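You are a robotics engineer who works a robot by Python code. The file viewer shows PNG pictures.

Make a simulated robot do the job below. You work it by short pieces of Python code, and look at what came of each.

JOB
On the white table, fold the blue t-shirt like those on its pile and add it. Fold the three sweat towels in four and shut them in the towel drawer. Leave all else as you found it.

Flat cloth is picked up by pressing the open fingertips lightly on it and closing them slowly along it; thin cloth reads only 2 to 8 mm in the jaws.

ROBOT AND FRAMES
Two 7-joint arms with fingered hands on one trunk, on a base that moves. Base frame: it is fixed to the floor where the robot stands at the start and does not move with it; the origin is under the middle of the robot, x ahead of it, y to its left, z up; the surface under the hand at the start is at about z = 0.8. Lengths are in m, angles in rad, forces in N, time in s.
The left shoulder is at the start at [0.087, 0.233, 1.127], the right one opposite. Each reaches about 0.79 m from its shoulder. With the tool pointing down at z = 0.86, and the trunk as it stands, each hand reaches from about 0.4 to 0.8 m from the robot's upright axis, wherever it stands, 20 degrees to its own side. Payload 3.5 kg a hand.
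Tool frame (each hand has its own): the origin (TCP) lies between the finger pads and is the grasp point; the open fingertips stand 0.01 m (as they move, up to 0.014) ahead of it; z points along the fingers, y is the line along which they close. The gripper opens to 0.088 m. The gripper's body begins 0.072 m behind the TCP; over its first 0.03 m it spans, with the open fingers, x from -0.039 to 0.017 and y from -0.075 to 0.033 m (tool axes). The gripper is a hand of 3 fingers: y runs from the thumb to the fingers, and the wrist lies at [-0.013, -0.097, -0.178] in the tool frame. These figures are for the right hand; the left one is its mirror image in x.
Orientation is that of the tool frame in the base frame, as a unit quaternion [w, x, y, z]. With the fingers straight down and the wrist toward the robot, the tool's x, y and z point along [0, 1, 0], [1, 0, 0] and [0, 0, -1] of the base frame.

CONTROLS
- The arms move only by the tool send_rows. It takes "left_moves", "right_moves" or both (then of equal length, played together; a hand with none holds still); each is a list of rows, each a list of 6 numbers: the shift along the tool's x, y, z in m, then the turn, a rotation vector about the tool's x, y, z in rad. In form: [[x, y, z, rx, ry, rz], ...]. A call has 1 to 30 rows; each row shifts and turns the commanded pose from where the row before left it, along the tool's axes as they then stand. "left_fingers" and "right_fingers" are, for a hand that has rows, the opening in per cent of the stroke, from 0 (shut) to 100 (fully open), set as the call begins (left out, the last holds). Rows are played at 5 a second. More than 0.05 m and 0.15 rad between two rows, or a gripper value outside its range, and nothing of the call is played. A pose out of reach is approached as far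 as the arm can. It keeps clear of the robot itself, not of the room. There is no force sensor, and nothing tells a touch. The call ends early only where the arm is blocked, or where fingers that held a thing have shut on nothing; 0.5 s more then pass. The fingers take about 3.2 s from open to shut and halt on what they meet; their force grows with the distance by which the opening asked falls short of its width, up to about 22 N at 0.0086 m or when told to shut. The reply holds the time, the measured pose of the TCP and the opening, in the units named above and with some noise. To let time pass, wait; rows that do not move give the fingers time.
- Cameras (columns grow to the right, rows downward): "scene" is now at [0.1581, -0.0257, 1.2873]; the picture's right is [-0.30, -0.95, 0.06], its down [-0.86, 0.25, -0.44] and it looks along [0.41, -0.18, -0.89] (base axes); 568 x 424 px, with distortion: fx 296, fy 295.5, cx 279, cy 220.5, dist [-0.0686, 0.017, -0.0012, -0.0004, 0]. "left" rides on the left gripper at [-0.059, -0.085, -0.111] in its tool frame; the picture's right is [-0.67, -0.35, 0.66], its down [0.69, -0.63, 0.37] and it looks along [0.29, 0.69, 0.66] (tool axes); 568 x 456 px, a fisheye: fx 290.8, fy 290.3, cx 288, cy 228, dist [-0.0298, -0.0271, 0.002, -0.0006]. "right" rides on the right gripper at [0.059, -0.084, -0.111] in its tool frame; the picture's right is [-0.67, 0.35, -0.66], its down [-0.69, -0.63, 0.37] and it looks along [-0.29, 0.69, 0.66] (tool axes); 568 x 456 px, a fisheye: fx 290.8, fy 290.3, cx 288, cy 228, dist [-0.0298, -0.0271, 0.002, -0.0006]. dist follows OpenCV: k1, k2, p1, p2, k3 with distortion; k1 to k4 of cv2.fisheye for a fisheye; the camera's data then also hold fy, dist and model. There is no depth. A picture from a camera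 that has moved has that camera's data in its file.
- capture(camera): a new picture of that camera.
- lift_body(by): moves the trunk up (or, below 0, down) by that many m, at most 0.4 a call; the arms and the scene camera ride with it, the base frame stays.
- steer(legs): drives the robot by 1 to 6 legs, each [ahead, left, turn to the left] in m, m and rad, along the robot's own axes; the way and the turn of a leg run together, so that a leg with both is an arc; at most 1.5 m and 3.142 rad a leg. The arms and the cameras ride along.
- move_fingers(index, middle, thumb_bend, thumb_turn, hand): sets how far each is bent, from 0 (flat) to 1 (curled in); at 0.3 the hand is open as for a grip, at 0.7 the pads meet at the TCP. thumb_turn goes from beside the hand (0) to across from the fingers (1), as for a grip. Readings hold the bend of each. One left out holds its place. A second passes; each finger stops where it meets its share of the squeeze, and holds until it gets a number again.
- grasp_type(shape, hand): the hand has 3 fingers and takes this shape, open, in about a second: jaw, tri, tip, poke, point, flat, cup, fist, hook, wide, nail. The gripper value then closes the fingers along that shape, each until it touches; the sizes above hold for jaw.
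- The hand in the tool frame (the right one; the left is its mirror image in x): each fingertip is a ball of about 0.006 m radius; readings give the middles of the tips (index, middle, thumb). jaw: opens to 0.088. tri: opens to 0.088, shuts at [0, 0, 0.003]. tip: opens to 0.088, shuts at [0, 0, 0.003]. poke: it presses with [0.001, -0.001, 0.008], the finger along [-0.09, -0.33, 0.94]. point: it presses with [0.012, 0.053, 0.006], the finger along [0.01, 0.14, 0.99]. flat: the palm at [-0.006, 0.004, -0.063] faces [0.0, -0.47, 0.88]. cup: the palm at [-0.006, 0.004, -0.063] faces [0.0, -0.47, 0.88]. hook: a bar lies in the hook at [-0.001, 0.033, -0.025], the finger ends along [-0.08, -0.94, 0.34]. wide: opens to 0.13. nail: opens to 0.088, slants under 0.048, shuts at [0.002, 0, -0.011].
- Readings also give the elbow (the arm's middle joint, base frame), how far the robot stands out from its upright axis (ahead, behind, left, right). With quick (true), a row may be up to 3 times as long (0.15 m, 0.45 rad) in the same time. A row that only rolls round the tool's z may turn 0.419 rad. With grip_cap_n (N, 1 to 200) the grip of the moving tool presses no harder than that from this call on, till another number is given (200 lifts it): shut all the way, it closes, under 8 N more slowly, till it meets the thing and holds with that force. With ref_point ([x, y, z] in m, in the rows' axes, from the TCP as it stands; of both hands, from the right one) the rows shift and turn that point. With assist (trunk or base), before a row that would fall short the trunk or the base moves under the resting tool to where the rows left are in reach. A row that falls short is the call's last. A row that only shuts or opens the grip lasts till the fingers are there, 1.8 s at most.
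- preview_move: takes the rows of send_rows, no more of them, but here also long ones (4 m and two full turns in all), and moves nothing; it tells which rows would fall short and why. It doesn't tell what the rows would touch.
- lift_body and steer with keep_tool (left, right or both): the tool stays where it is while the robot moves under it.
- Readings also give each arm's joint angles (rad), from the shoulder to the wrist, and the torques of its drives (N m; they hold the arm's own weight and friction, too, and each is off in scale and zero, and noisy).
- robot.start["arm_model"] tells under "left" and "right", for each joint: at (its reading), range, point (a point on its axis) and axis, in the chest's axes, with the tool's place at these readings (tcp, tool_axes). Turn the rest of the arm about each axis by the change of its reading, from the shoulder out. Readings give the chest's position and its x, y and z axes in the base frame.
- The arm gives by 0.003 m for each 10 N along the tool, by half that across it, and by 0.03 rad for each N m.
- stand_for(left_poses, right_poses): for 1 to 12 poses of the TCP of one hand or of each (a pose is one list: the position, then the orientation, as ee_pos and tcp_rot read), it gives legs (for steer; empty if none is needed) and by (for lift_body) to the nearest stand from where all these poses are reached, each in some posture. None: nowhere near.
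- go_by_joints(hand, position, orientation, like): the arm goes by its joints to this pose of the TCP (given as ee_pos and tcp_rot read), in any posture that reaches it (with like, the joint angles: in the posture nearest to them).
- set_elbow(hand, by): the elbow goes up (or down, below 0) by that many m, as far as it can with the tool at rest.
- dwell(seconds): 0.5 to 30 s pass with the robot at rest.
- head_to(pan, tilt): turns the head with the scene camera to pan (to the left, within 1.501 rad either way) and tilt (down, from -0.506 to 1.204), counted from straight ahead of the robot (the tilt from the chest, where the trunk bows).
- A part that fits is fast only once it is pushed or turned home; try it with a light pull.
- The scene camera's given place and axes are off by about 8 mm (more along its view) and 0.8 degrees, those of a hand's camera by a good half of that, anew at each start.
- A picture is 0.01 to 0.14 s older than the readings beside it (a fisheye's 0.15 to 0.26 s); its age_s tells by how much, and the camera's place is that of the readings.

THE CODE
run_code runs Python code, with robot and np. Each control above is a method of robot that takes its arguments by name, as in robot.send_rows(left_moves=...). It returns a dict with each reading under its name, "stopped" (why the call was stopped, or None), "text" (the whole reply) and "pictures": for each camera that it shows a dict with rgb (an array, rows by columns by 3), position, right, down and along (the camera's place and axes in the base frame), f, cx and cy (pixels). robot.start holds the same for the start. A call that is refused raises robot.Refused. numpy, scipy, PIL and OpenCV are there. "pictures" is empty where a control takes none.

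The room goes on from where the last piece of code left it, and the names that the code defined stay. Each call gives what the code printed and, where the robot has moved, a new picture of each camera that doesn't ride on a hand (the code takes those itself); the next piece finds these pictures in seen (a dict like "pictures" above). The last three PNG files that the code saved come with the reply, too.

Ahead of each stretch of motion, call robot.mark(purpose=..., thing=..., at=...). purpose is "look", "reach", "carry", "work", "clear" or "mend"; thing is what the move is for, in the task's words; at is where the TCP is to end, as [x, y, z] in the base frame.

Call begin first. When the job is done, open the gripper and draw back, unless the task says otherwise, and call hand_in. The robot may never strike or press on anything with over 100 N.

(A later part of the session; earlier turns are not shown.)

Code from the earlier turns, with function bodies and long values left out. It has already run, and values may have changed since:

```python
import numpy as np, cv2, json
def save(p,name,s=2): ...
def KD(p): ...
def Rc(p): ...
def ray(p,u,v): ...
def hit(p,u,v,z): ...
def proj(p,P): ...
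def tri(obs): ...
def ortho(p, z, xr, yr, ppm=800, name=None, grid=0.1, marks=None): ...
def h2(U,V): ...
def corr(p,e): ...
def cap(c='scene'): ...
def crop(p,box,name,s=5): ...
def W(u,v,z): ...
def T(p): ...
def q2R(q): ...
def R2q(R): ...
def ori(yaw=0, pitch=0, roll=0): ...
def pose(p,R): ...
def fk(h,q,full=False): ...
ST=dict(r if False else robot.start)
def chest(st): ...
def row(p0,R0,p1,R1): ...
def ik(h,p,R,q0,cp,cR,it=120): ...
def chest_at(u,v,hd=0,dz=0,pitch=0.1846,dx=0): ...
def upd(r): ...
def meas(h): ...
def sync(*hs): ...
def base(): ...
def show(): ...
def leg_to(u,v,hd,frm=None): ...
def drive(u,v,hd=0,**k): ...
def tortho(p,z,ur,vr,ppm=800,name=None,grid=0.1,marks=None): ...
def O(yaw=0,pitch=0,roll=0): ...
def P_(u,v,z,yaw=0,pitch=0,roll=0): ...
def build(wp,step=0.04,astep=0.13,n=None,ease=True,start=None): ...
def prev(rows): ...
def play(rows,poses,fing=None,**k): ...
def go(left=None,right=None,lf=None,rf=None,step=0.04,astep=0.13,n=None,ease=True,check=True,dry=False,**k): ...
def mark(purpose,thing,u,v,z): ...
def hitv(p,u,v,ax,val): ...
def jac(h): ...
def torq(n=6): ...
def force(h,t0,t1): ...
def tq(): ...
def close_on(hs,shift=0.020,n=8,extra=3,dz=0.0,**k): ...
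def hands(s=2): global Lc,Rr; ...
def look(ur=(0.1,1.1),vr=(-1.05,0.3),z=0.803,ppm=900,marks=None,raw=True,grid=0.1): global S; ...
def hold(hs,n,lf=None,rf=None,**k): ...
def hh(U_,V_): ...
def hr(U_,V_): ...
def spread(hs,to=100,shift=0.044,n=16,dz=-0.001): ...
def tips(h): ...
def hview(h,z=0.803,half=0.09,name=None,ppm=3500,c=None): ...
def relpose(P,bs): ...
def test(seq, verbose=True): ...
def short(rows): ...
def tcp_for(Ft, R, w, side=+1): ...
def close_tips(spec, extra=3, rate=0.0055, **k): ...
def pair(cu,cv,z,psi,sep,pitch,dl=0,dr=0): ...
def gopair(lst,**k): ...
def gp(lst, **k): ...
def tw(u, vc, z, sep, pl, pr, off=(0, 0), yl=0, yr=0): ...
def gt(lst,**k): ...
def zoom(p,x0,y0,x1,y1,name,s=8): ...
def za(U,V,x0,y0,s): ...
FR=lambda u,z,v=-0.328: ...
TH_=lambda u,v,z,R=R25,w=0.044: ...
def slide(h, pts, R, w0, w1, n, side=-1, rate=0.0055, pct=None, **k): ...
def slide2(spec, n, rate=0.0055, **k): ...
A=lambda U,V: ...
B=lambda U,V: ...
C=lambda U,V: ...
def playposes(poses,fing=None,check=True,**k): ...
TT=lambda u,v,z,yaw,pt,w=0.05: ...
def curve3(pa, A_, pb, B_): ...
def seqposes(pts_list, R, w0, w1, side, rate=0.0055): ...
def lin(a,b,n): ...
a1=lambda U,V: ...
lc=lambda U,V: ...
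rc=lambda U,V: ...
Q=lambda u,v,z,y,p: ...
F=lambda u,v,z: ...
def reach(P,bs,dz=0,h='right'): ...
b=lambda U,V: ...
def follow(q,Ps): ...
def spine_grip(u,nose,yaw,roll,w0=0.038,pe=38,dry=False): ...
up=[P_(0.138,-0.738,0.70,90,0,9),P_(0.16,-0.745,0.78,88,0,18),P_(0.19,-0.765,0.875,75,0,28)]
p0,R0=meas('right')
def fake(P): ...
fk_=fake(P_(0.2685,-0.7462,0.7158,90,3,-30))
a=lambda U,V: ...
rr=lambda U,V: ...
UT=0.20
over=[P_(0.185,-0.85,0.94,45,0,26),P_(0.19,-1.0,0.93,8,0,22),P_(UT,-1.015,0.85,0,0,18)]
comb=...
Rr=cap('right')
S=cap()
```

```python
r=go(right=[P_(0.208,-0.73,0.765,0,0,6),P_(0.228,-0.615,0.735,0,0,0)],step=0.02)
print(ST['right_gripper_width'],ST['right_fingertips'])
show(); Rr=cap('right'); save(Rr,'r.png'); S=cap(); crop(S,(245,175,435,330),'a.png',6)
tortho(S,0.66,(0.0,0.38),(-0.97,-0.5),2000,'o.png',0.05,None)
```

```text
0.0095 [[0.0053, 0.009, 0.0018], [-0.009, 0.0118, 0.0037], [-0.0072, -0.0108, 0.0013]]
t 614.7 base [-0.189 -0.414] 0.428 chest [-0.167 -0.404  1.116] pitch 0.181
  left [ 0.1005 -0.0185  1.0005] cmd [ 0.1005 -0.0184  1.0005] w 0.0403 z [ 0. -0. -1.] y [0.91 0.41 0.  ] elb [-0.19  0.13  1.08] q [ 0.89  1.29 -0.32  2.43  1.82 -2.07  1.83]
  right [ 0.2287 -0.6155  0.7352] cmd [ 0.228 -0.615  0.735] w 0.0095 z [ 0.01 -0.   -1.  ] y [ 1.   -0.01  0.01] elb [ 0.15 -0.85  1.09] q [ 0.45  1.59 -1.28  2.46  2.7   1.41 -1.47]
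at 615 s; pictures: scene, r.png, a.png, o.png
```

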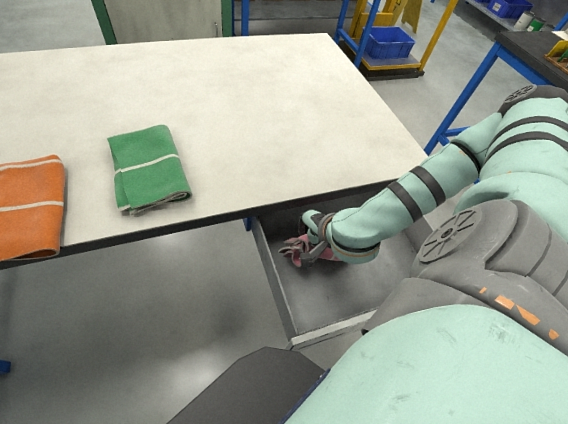

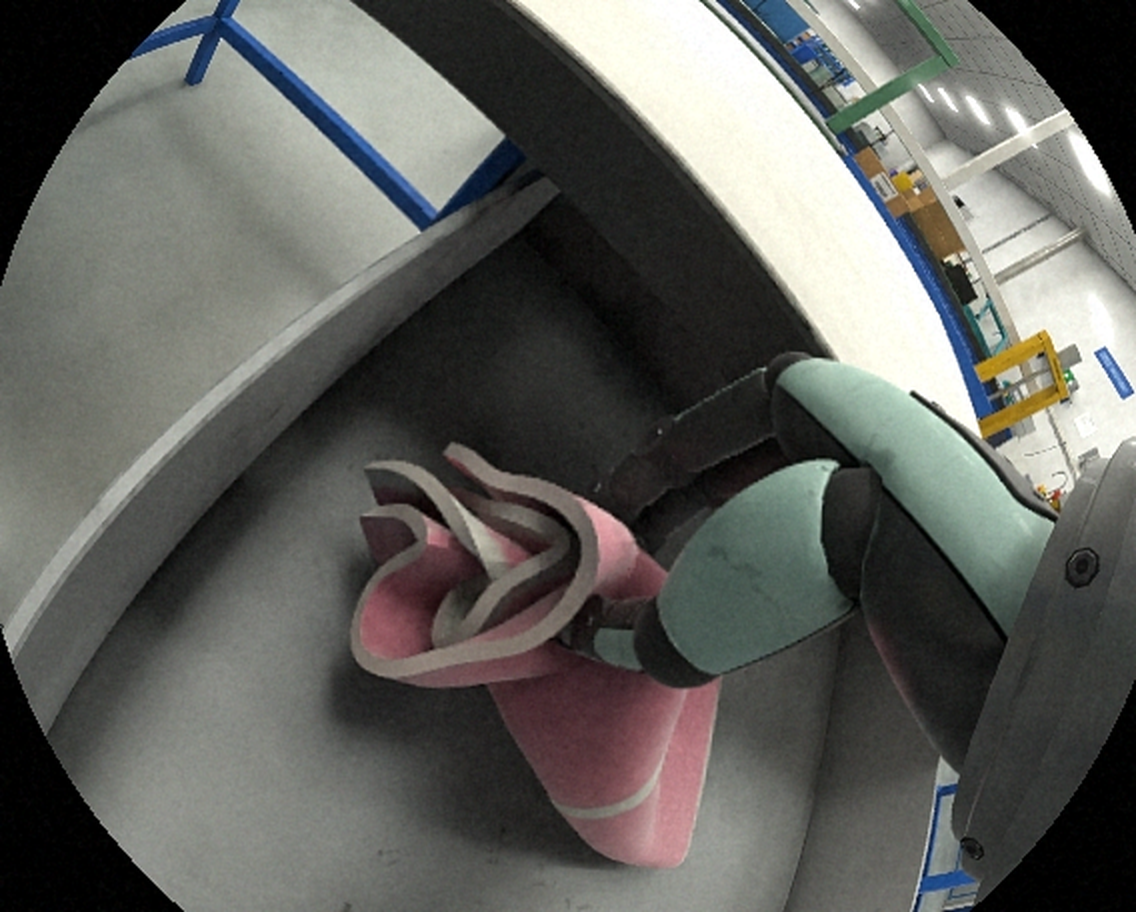

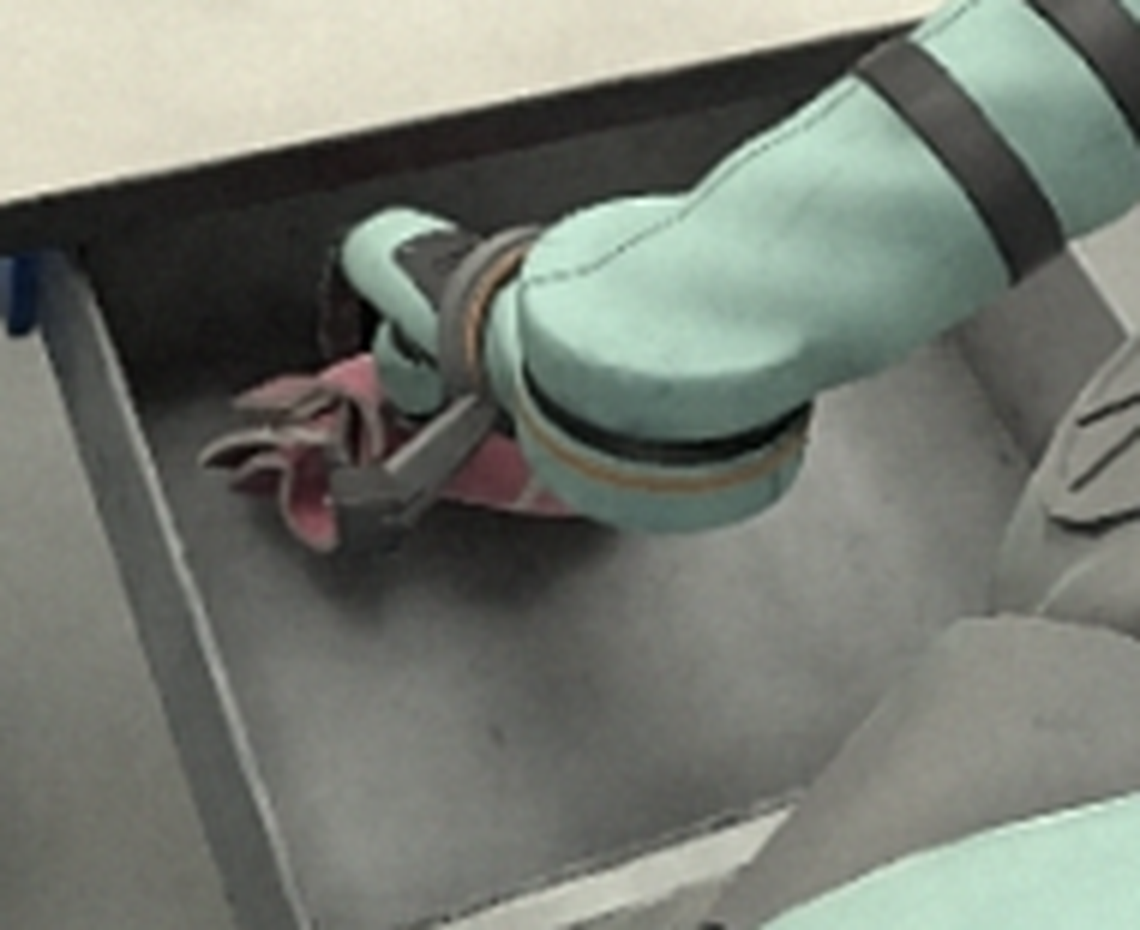

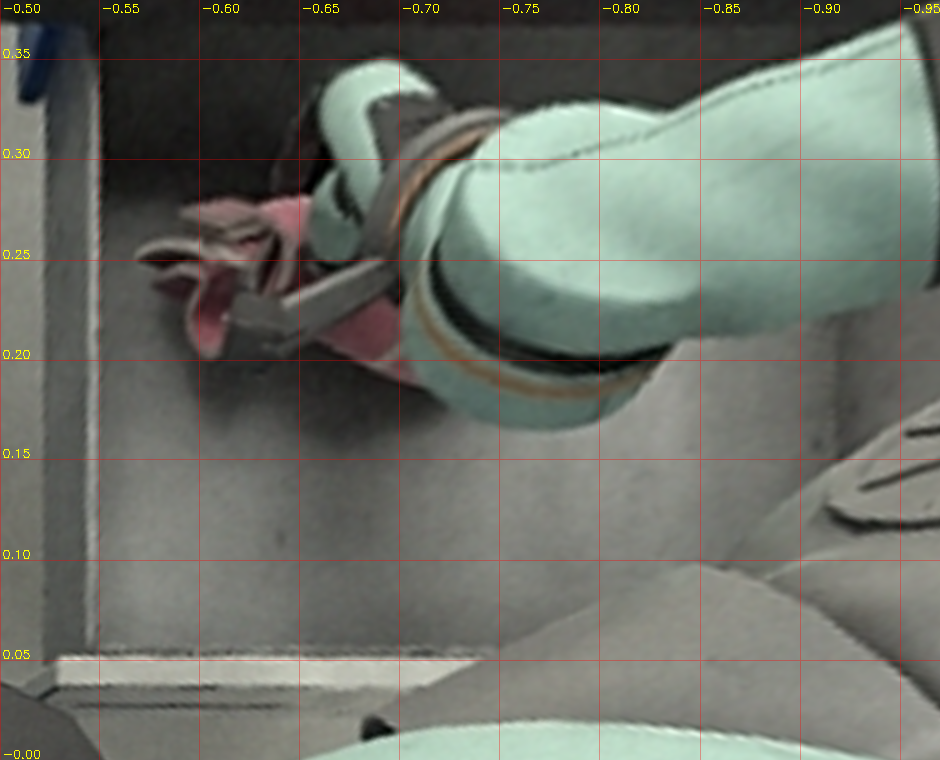

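```python
a=lambda U,V:(S,*za(U,V,245,175,6)); rr=lambda U,V:(Rr,*h2(U,V))
print(T(Rr['position']))
for nm,obs in dict(spine=[a(322,545),rr(362,655)],bot=[a(233,490),rr(362,518)],third=[a(203,462),rr(366,468)],top=[a(235,402),rr(450,450)],ridge=[a(362,395),rr(585,535)],stripe=[a(510,505),rr(560,805)]).items():
    X,e=tri(obs); print(nm,np.round(T(X),4),np.round(e,4))
print(hitv(Rr,*h2(680,862),2,0.656),hitv(Rr,*h2(717,682),2,0.66))
```

```text
[ 0.1435 -0.5551  0.8439]
spine [ 0.1846 -0.5888  0.7077] [0.0008 0.0008]
bot [ 0.2284 -0.5721  0.6783] [0.0002 0.0002]
third [ 0.2398 -0.5626  0.6845] [0.0003 0.0003]
top [ 0.2511 -0.577   0.7068] [0.0001 0.0001]
ridge [ 0.2157 -0.603   0.7614] [0.0023 0.0023]
stripe [ 0.1803 -0.6637  0.7067] [0.0007 0.0007]
[ 0.1929 -0.7881  0.656 ] [ 0.293  -0.7692  0.66  ]
at 615 s; pictures: none, as the robot has not moved
```

```python
dn=[P_(0.247,-0.612,0.713,0,15),P_(0.232,-0.611,0.696,0,12),P_(0.212,-0.610,0.681,0,5),P_(0.200,-0.610,0.669,0,0)]
if go(right=dn+[P_(0.205,-0.61,0.666,0,0)],dry=True):
    r=go(right=dn,step=0.009,astep=0.08)
    print(ST['right_gripper_width'],ST['right_fingertips'])
show(); Rr=cap('right'); save(Rr,'r.png'); S=cap(); crop(S,(245,175,435,330),'a.png',6)
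```

```text
7 every row is in reach
0.0098 [[0.0057, 0.008, 0.0016], [-0.0097, 0.0111, 0.0033], [-0.0061, -0.0117, 0.002]]
t 617.7 base [-0.189 -0.414] 0.428 chest [-0.168 -0.404  1.116] pitch 0.18
  left [ 0.1002 -0.0181  1.0002] cmd [ 0.1005 -0.0184  1.0005] w 0.0403 z [ 0. -0. -1.] y [ 0.91  0.41 -0.  ] elb [-0.19  0.13  1.08] q [ 0.89  1.29 -0.32  2.42  1.82 -2.07  1.83]
  right [ 0.2017 -0.6104  0.671 ] cmd [ 0.2   -0.61   0.669] w 0.0098 z [ 0.01  0.   -1.  ] y [1.   0.   0.01] elb [ 0.14 -0.84  1.03] q [ 0.39  1.39 -1.38  2.3   2.5   1.46 -1.44]
at 618 s; pictures: scene, r.png, a.png
```

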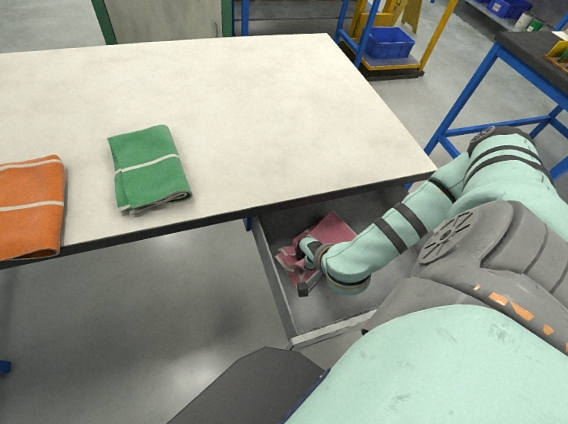

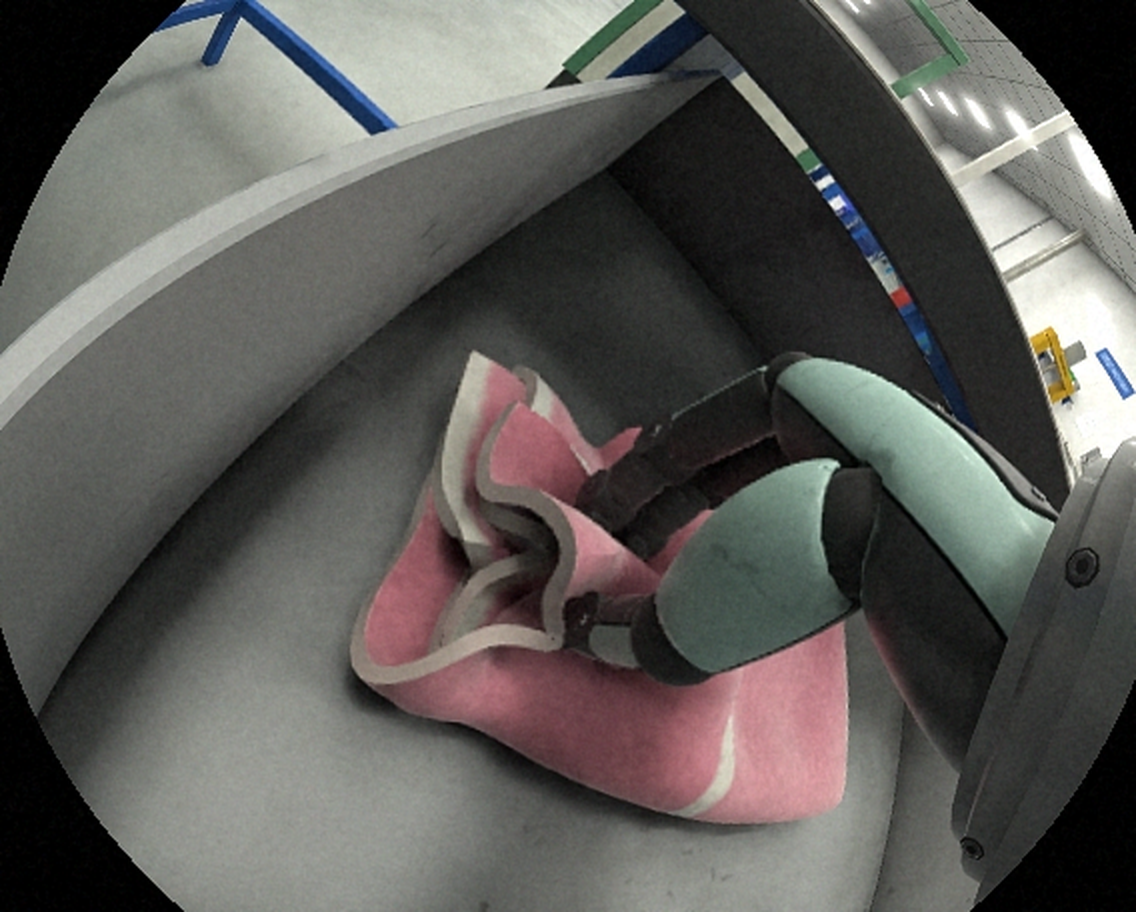

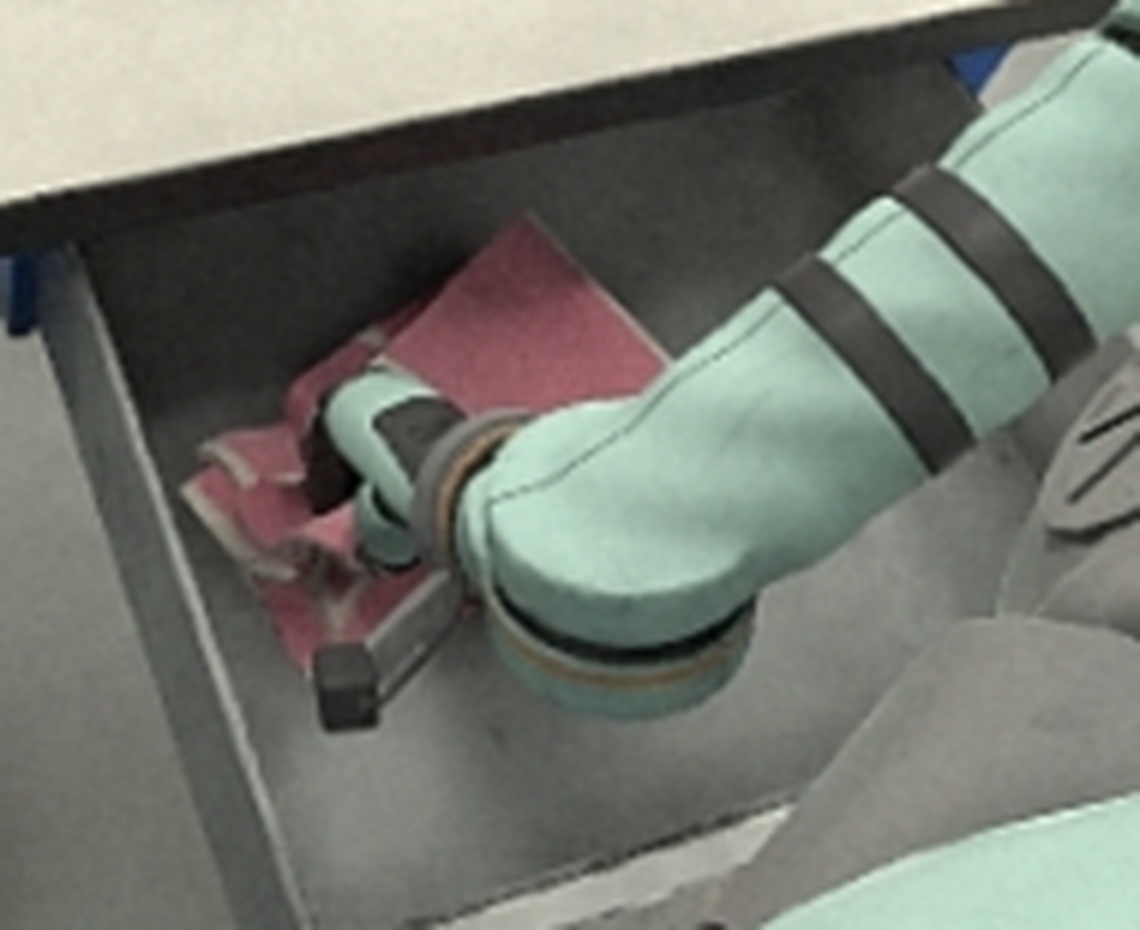

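```python
R00=O(0,0)
PR=[tcp_for((0.189,-0.610,0.6675),R00,min(0.048,0.010+0.0055*(i+1)),-1) for i in range(9)]
r=playposes({'right':PR},{'right':0.048/0.088*100})
print(ST['right_gripper_width'],np.round(tips('right'),4))
mark('clear','pink towel',0.20,-0.66,0.78)
r=go(right=[P_(0.218,-0.61,0.70,0,0),P_(0.20,-0.64,0.79,15,12)],step=0.03)
show(); Rr=cap('right'); save(Rr,'r.png'); S=cap(); crop(S,(245,175,435,330),'a.png',6)
tortho(Rr,0.66,(0.08,0.42),(-0.9,-0.5),2400,'o.png',0.05,None)
```

```text
0.0314 [[ 0.243  -0.6052  0.6692]
 [ 0.2433 -0.619   0.6685]
 [ 0.201  -0.6099  0.6702]]
Traceback (most recent call last):
  File "code247", line 6, in <module>
    r=go(right=[P_(0.218,-0.61,0.70,0,0),P_(0.20,-0.64,0.79,15,12)],step=0.03)
  File "code10", line 57, in go
    if not ok: raise RuntimeError(t)
               ^^^^^^^^^^^^^^^^^^^^^
RuntimeError: right hand would fall short: row 6, 7 (row 6: joint 4, 5 at its end (1 is at the shoulder); short by 0.019 m and 0.052 rad; another posture of the arm reaches the last pose; with assist the robot looks for a place from which the rows are in reach)
at 620 s; pictures: scene
```

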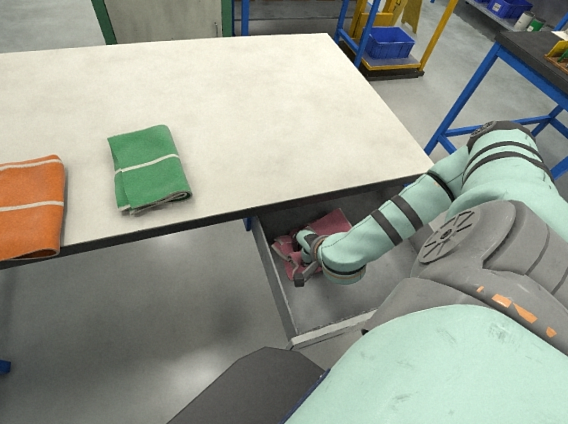

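```python
show(); Rr=cap('right'); save(Rr,'r.png')
for wp in ([P_(0.218,-0.612,0.705,0,0),P_(0.21,-0.70,0.76,30,0)],[P_(0.218,-0.612,0.705,5,0),P_(0.21,-0.68,0.76,45,5)],[P_(0.218,-0.612,0.705,0,0),P_(0.22,-0.64,0.75,0,0)]):
    go(right=wp,dry=True)
```

```text
t 619.9 base [-0.189 -0.414] 0.428 chest [-0.168 -0.404  1.116] pitch 0.181
  left [ 0.1004 -0.0181  1.0003] cmd [ 0.1005 -0.0184  1.0005] w 0.0403 z [ 0. -0. -1.] y [ 0.91  0.41 -0.  ] elb [-0.19  0.13  1.08] q [ 0.89  1.29 -0.32  2.43  1.82 -2.07  1.83]
  right [ 0.2206 -0.6101  0.6719] cmd [ 0.219  -0.61    0.6705] w 0.0314 z [ 0.01  0.   -1.  ] y [ 1.   -0.    0.01] elb [ 0.15 -0.84  1.04] q [ 0.42  1.41 -1.36  2.27  2.58  1.4  -1.44]
7 every row is in reach
9 every row is in reach
5 every row is in reach
at 620 s; pictures: scene, r.png
```

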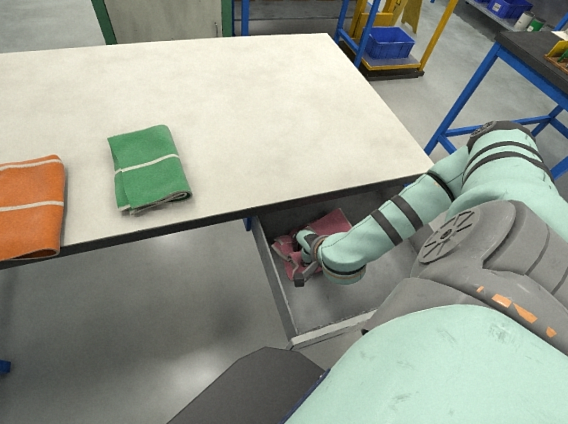

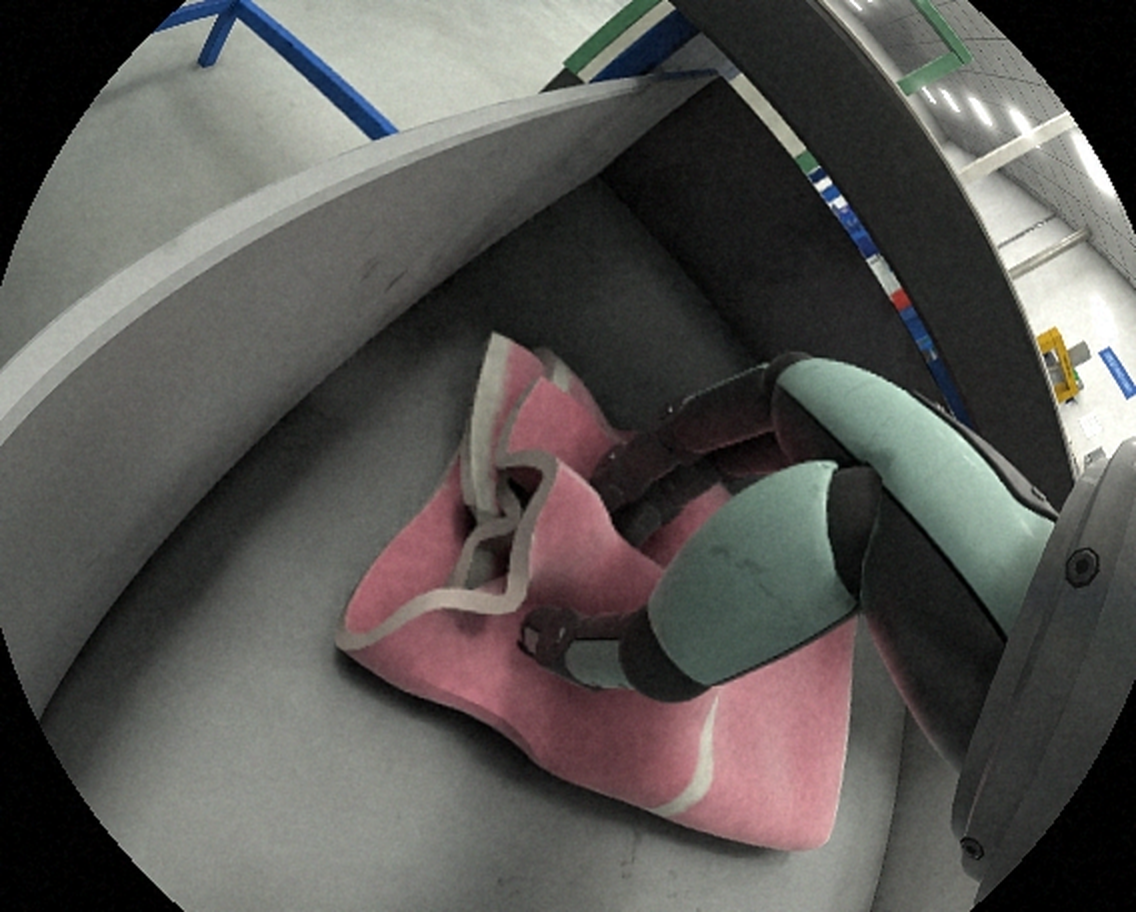

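```python
r=go(right=[P_(0.218,-0.612,0.705,0,0),P_(0.21,-0.70,0.76,30,0)],step=0.03)
show(); Rr=cap('right'); save(Rr,'r.png'); S=cap(); crop(S,(245,175,435,330),'a.png',6)
tortho(Rr,0.66,(0.08,0.42),(-0.9,-0.5),2400,'o.png',0.05,None)
```

```text
t 622.0 base [-0.189 -0.414] 0.428 chest [-0.168 -0.404  1.116] pitch 0.181
  left [ 0.1006 -0.0186  1.0004] cmd [ 0.1005 -0.0184  1.0005] w 0.0403 z [ 0. -0. -1.] y [ 0.91  0.41 -0.  ] elb [-0.19  0.13  1.08] q [ 0.89  1.29 -0.32  2.42  1.82 -2.07  1.83]
  right [ 0.2108 -0.7007  0.76  ] cmd [ 0.21 -0.7   0.76] w 0.0466 z [ 0.01 -0.   -1.  ] y [0.87 0.5  0.  ] elb [ 0.11 -0.86  1.21] q [ 0.3   2.   -1.4   2.35  2.16  0.62 -0.91]
at 622 s; pictures: scene, r.png, a.png, o.png
```

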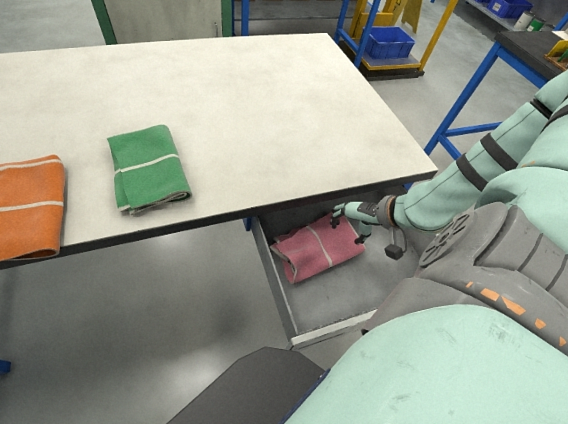

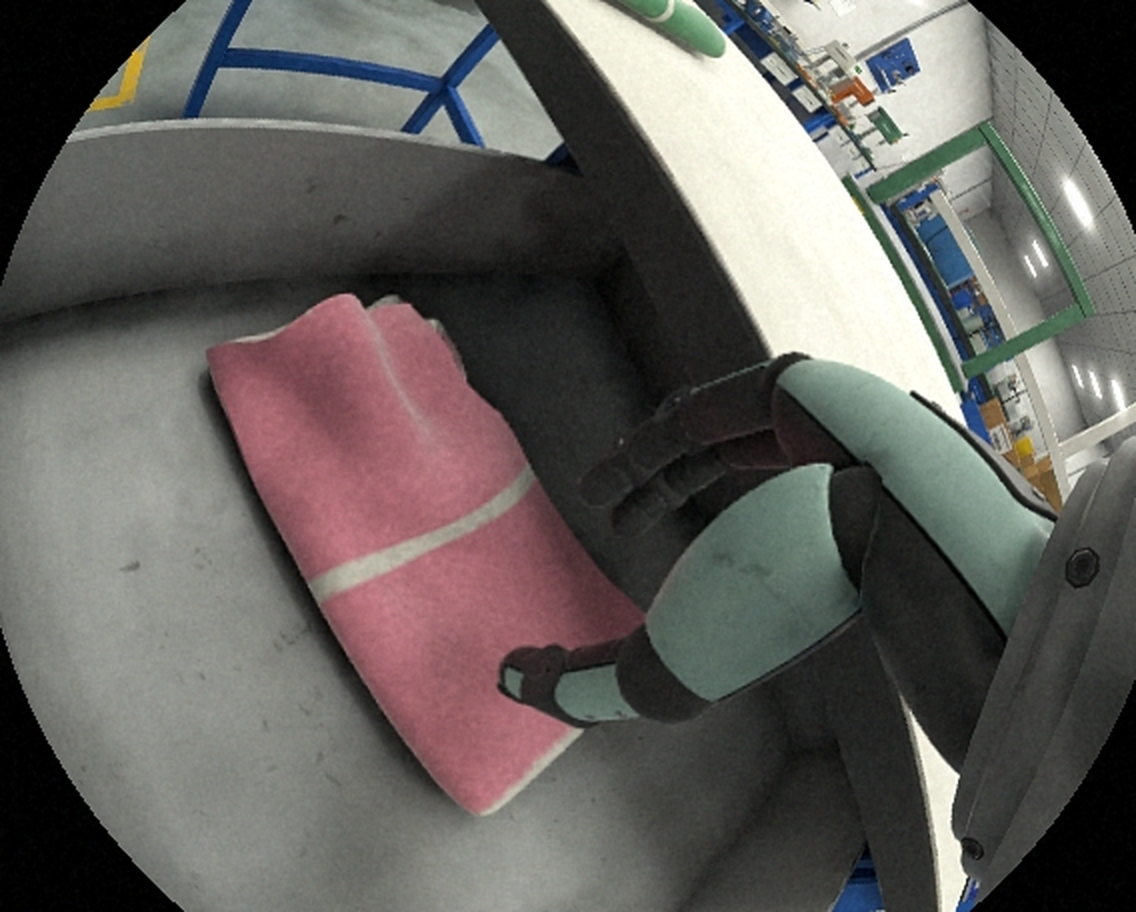

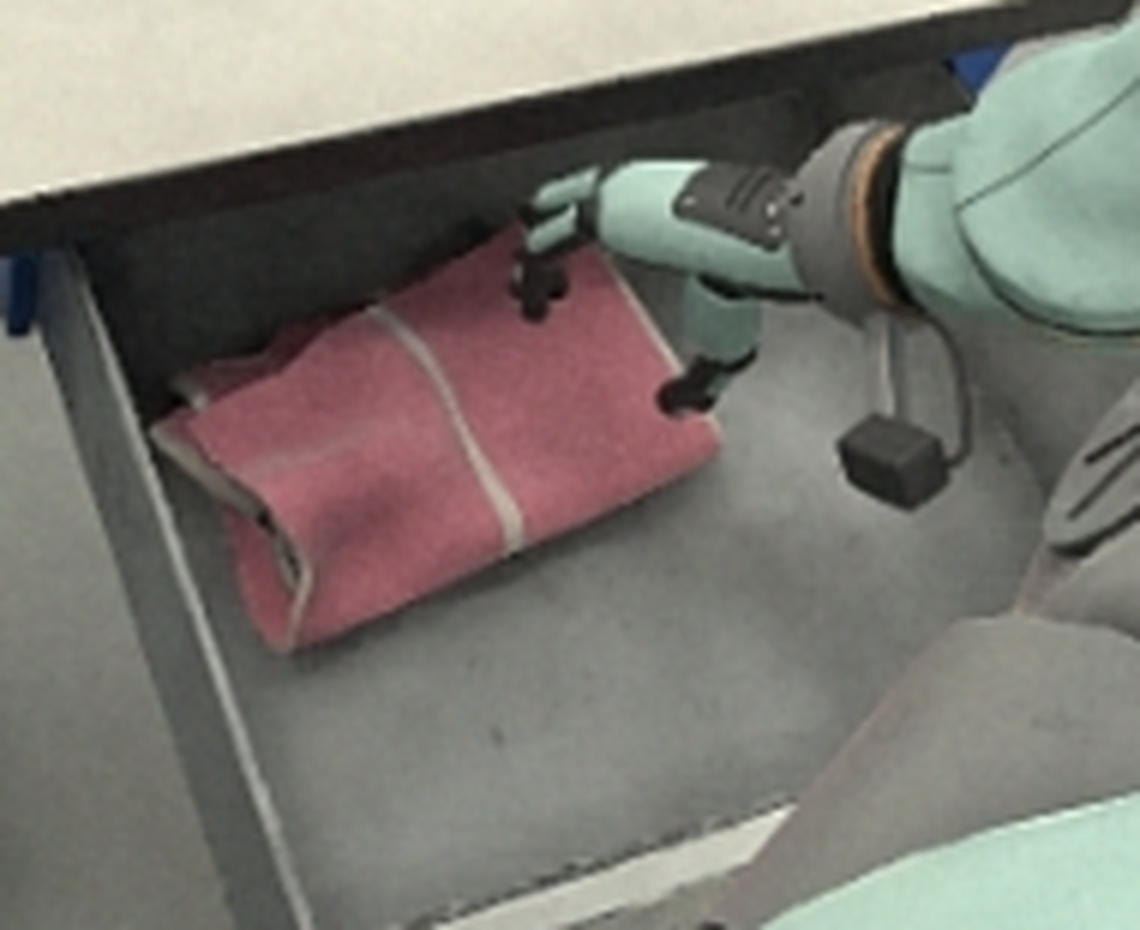

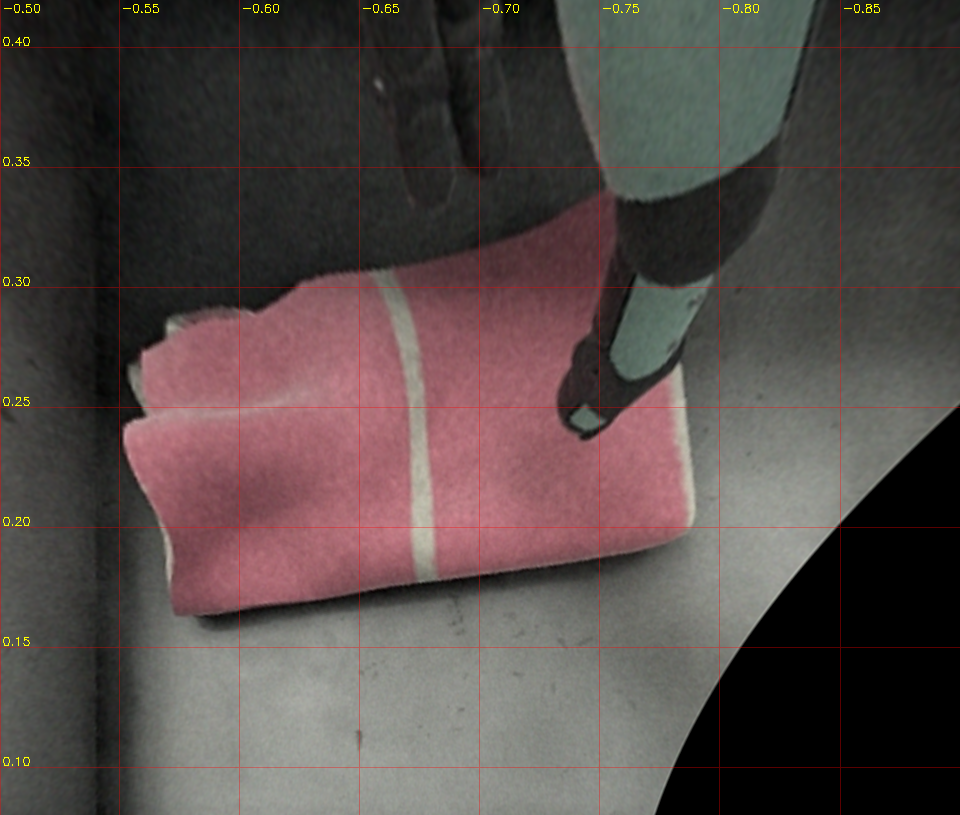

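```python
a=lambda U,V:(S,*za(U,V,245,175,6)); rr=lambda U,V:(Rr,*h2(U,V))
for nm,obs in dict(stripeF=[a(375,308),rr(532,470)],ridge=[a(268,505),rr(345,296)],spineN=[a(290,650),rr(207,353)],spineF=[a(720,445),rr(480,812)],topc=[a(188,418),rr(410,305)]).items():
    X,e=tri(obs); print(nm,np.round(T(X),4),np.round(e,4))
A_=[za(U,V,245,175,6) for U,V in [(378,311),(405,335),(430,368),(452,415),(478,465),(505,510)]]
B_=[h2(*p) for p in [(534,468),(515,492),(480,517),(430,540),(380,563),(335,583),(318,592)]]
print(np.round(curve3(S,A_,Rr,B_),3))
```

```text
stripeF [ 0.2953 -0.6607  0.6726] [0. 0.]
ridge [ 0.212  -0.5781  0.6977] [0.0019 0.0019]
spineN [ 0.164  -0.5755  0.6618] [0.0006 0.0006]
spineF [ 0.1988 -0.7846  0.6624] [0.0007 0.0007]
topc [ 0.266  -0.5669  0.6705] [0.0008 0.0008]
[[ 0.294 -0.662  0.672  0.     0.211]
 [ 0.279 -0.668  0.673  0.     1.025]
 [ 0.261 -0.672  0.673  0.     1.749]
 [ 0.24  -0.674  0.669  0.     2.653]
 [ 0.216 -0.676  0.668  0.     3.588]
 [ 0.193 -0.678  0.67   0.     4.553]]
at 622 s; pictures: none, as the robot has not moved
```

```python
for p in [(597,277),(822,745),(690,400)]: print(p,np.round(hitv(Rr,*h2(*p),2,0.644),3),np.round(hitv(Rr,*h2(*p),1,-0.531 if p[0]<650 else -0.926),3))
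Ra=O(88,14,-12); Rb=O(90,5,-28); Rc_=O(90,0,-44)
s1=[(W(0.21,-0.625,0.735),O(70,10,-8)),(W(0.213,-0.594,0.712),Ra)]
s2=[(W(0.226,-0.594,0.669),Ra)]
s3=[(W(0.258,-0.592,0.668),O(88,14,-24))]
s4=[(W(0.255,-0.60,0.695),O(88,12,-25)),(W(0.238,-0.678,0.692),Rb),(W(0.236,-0.68,0.668),Rb)]
s5=[(W(0.325,-0.68,0.668),Rc_)]
go(right=s1+s2+s3+s4+s5,dry=True)
```

```text
(597, 277) [ 0.467 -0.527  0.644] [ 0.458 -0.531  0.65 ]
(822, 745) [ 0.499 -0.958  0.644] [ 0.452 -0.926  0.671]
(690, 400) [ 0.513 -0.64   0.644] [-1.764 -0.926  1.9  ]
19 every row is in reach
at 622 s; pictures: scene
```

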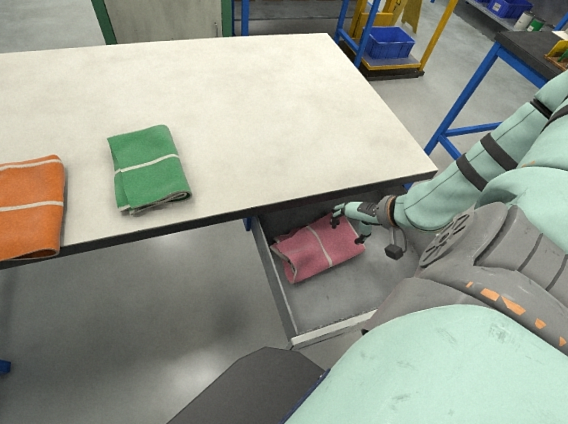

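```python
import inspect, linecache, time
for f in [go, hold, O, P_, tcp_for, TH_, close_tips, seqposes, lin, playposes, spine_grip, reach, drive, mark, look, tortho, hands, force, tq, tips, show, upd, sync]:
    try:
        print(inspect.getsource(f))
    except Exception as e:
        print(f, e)
```

```text
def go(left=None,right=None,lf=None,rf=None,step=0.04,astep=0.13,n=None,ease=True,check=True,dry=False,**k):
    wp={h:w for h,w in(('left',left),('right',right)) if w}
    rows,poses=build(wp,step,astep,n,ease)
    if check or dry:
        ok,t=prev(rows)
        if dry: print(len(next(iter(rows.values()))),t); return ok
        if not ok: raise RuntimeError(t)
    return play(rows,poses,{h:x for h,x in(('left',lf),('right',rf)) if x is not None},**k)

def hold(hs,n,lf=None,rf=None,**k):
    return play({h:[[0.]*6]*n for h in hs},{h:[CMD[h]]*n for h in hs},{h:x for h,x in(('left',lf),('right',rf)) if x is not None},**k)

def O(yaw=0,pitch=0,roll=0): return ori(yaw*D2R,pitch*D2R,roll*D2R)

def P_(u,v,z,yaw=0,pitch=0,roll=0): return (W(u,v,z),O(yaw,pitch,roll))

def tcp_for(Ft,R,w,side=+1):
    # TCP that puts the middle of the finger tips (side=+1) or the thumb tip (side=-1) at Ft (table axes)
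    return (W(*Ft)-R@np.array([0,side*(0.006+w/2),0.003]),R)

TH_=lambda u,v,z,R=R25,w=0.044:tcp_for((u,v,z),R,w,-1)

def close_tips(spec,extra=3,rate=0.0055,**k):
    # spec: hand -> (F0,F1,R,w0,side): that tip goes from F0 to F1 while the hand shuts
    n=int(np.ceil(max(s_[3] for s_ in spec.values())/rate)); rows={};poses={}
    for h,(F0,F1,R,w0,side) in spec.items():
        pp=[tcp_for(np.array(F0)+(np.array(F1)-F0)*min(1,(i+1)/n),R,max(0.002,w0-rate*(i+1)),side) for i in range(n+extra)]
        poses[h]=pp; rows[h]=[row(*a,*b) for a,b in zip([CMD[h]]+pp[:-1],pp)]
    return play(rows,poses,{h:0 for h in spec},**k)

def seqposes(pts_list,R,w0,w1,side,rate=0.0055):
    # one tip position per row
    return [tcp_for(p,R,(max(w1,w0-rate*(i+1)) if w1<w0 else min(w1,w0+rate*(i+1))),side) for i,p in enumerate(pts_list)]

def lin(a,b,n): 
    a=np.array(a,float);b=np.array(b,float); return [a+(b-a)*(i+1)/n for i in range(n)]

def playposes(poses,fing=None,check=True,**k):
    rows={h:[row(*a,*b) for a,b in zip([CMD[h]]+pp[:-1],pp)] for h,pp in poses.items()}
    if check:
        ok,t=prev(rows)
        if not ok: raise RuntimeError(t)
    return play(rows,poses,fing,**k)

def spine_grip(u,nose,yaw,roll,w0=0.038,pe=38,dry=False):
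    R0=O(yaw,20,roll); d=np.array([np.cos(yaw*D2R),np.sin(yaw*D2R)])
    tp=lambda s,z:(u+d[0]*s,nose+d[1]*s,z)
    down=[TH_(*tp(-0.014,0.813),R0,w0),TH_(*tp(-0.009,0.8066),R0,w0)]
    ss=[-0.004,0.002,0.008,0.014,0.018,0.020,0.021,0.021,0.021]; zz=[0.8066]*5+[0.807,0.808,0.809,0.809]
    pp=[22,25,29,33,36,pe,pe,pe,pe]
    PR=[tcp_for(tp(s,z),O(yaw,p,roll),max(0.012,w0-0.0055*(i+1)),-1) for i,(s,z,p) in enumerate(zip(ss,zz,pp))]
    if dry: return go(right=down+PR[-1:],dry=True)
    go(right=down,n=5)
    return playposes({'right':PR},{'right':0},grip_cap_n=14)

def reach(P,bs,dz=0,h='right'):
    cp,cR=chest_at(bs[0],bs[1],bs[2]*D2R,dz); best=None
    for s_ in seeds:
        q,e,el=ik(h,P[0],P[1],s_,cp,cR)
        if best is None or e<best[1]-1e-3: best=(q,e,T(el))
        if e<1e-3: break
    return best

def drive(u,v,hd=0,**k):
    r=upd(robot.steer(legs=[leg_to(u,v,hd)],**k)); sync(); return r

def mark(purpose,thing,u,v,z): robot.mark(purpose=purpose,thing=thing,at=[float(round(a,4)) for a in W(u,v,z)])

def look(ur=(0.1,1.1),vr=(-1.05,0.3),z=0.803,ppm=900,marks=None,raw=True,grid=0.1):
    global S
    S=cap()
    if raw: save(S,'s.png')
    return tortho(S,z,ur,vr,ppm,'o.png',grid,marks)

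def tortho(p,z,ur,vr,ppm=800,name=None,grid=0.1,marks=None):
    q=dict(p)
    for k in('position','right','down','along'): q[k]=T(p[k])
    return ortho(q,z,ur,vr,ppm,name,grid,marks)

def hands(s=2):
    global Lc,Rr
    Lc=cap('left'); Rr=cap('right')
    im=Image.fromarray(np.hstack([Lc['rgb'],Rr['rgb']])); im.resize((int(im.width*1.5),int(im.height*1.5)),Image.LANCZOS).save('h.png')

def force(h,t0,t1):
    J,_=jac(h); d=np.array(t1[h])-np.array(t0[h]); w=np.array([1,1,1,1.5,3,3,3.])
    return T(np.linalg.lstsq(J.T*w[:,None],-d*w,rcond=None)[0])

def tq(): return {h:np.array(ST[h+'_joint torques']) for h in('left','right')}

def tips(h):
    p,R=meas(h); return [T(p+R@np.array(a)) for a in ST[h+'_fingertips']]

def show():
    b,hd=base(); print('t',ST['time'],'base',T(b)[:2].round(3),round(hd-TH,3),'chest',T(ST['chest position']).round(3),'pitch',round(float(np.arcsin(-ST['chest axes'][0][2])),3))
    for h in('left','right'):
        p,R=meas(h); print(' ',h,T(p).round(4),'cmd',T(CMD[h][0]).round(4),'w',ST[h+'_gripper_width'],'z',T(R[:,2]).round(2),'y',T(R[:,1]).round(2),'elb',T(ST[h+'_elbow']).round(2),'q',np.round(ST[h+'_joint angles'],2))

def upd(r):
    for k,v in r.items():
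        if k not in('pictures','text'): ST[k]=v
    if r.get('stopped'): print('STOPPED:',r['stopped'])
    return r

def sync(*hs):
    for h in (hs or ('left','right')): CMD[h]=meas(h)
at 622 s; pictures: none, as the robot has not moved
```

```python
ks=sorted([k for k in linecache.cache if k.startswith('code')], key=lambda s:int(s[4:]))
print(ks[-6:])
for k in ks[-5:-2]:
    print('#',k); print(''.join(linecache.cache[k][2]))
p=cap('scene'); save(p,'s')
hands()
```

```text
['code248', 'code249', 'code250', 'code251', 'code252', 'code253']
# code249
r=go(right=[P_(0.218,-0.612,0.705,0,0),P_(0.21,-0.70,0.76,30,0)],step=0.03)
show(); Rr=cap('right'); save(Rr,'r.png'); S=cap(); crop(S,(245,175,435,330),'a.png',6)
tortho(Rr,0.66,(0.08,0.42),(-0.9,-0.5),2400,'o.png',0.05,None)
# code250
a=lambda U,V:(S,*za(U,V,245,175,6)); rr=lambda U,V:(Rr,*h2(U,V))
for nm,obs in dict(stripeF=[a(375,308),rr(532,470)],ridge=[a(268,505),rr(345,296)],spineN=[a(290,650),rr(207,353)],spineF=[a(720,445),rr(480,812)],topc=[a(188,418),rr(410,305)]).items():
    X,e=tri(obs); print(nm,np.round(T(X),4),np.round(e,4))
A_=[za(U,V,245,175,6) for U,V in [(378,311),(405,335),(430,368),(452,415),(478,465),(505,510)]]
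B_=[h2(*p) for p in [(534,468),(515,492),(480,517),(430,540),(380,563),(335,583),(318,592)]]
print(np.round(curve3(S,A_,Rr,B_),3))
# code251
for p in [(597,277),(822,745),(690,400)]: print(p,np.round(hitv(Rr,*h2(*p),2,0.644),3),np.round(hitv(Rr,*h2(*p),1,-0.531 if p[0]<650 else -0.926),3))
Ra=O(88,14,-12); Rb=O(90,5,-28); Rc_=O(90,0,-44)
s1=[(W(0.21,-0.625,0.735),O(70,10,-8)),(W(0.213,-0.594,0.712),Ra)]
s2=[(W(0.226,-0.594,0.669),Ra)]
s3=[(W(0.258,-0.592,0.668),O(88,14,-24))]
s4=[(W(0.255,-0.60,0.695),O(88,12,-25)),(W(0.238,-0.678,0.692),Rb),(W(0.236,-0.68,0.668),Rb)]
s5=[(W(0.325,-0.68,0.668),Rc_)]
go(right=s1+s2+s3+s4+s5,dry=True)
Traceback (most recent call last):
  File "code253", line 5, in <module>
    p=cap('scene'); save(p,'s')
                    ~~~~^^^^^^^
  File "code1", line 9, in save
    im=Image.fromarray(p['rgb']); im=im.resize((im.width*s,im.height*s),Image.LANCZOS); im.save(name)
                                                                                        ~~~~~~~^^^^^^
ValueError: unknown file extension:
at 622 s; pictures: none, as the robot has not moved
```

```python
S=cap(); save(S,'s.png'); Rr=cap('right'); save(Rr,'r.png')
tortho(Rr,0.665,(0.0,0.45),(-0.98,-0.48),2000,'o.png',0.05,None); show()
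```

```text
t 622.0 base [-0.189 -0.414] 0.428 chest [-0.168 -0.404  1.116] pitch 0.181
  left [ 0.1006 -0.0186  1.0004] cmd [ 0.1005 -0.0184  1.0005] w 0.0403 z [ 0. -0. -1.] y [ 0.91  0.41 -0.  ] elb [-0.19  0.13  1.08] q [ 0.89  1.29 -0.32  2.42  1.82 -2.07  1.83]
  right [ 0.2108 -0.7007  0.76  ] cmd [ 0.21 -0.7   0.76] w 0.0466 z [ 0.01 -0.   -1.  ] y [0.87 0.5  0.  ] elb [ 0.11 -0.86  1.21] q [ 0.3   2.   -1.4   2.35  2.16  0.62 -0.91]
at 622 s; pictures: s.png, r.png, o.png
```

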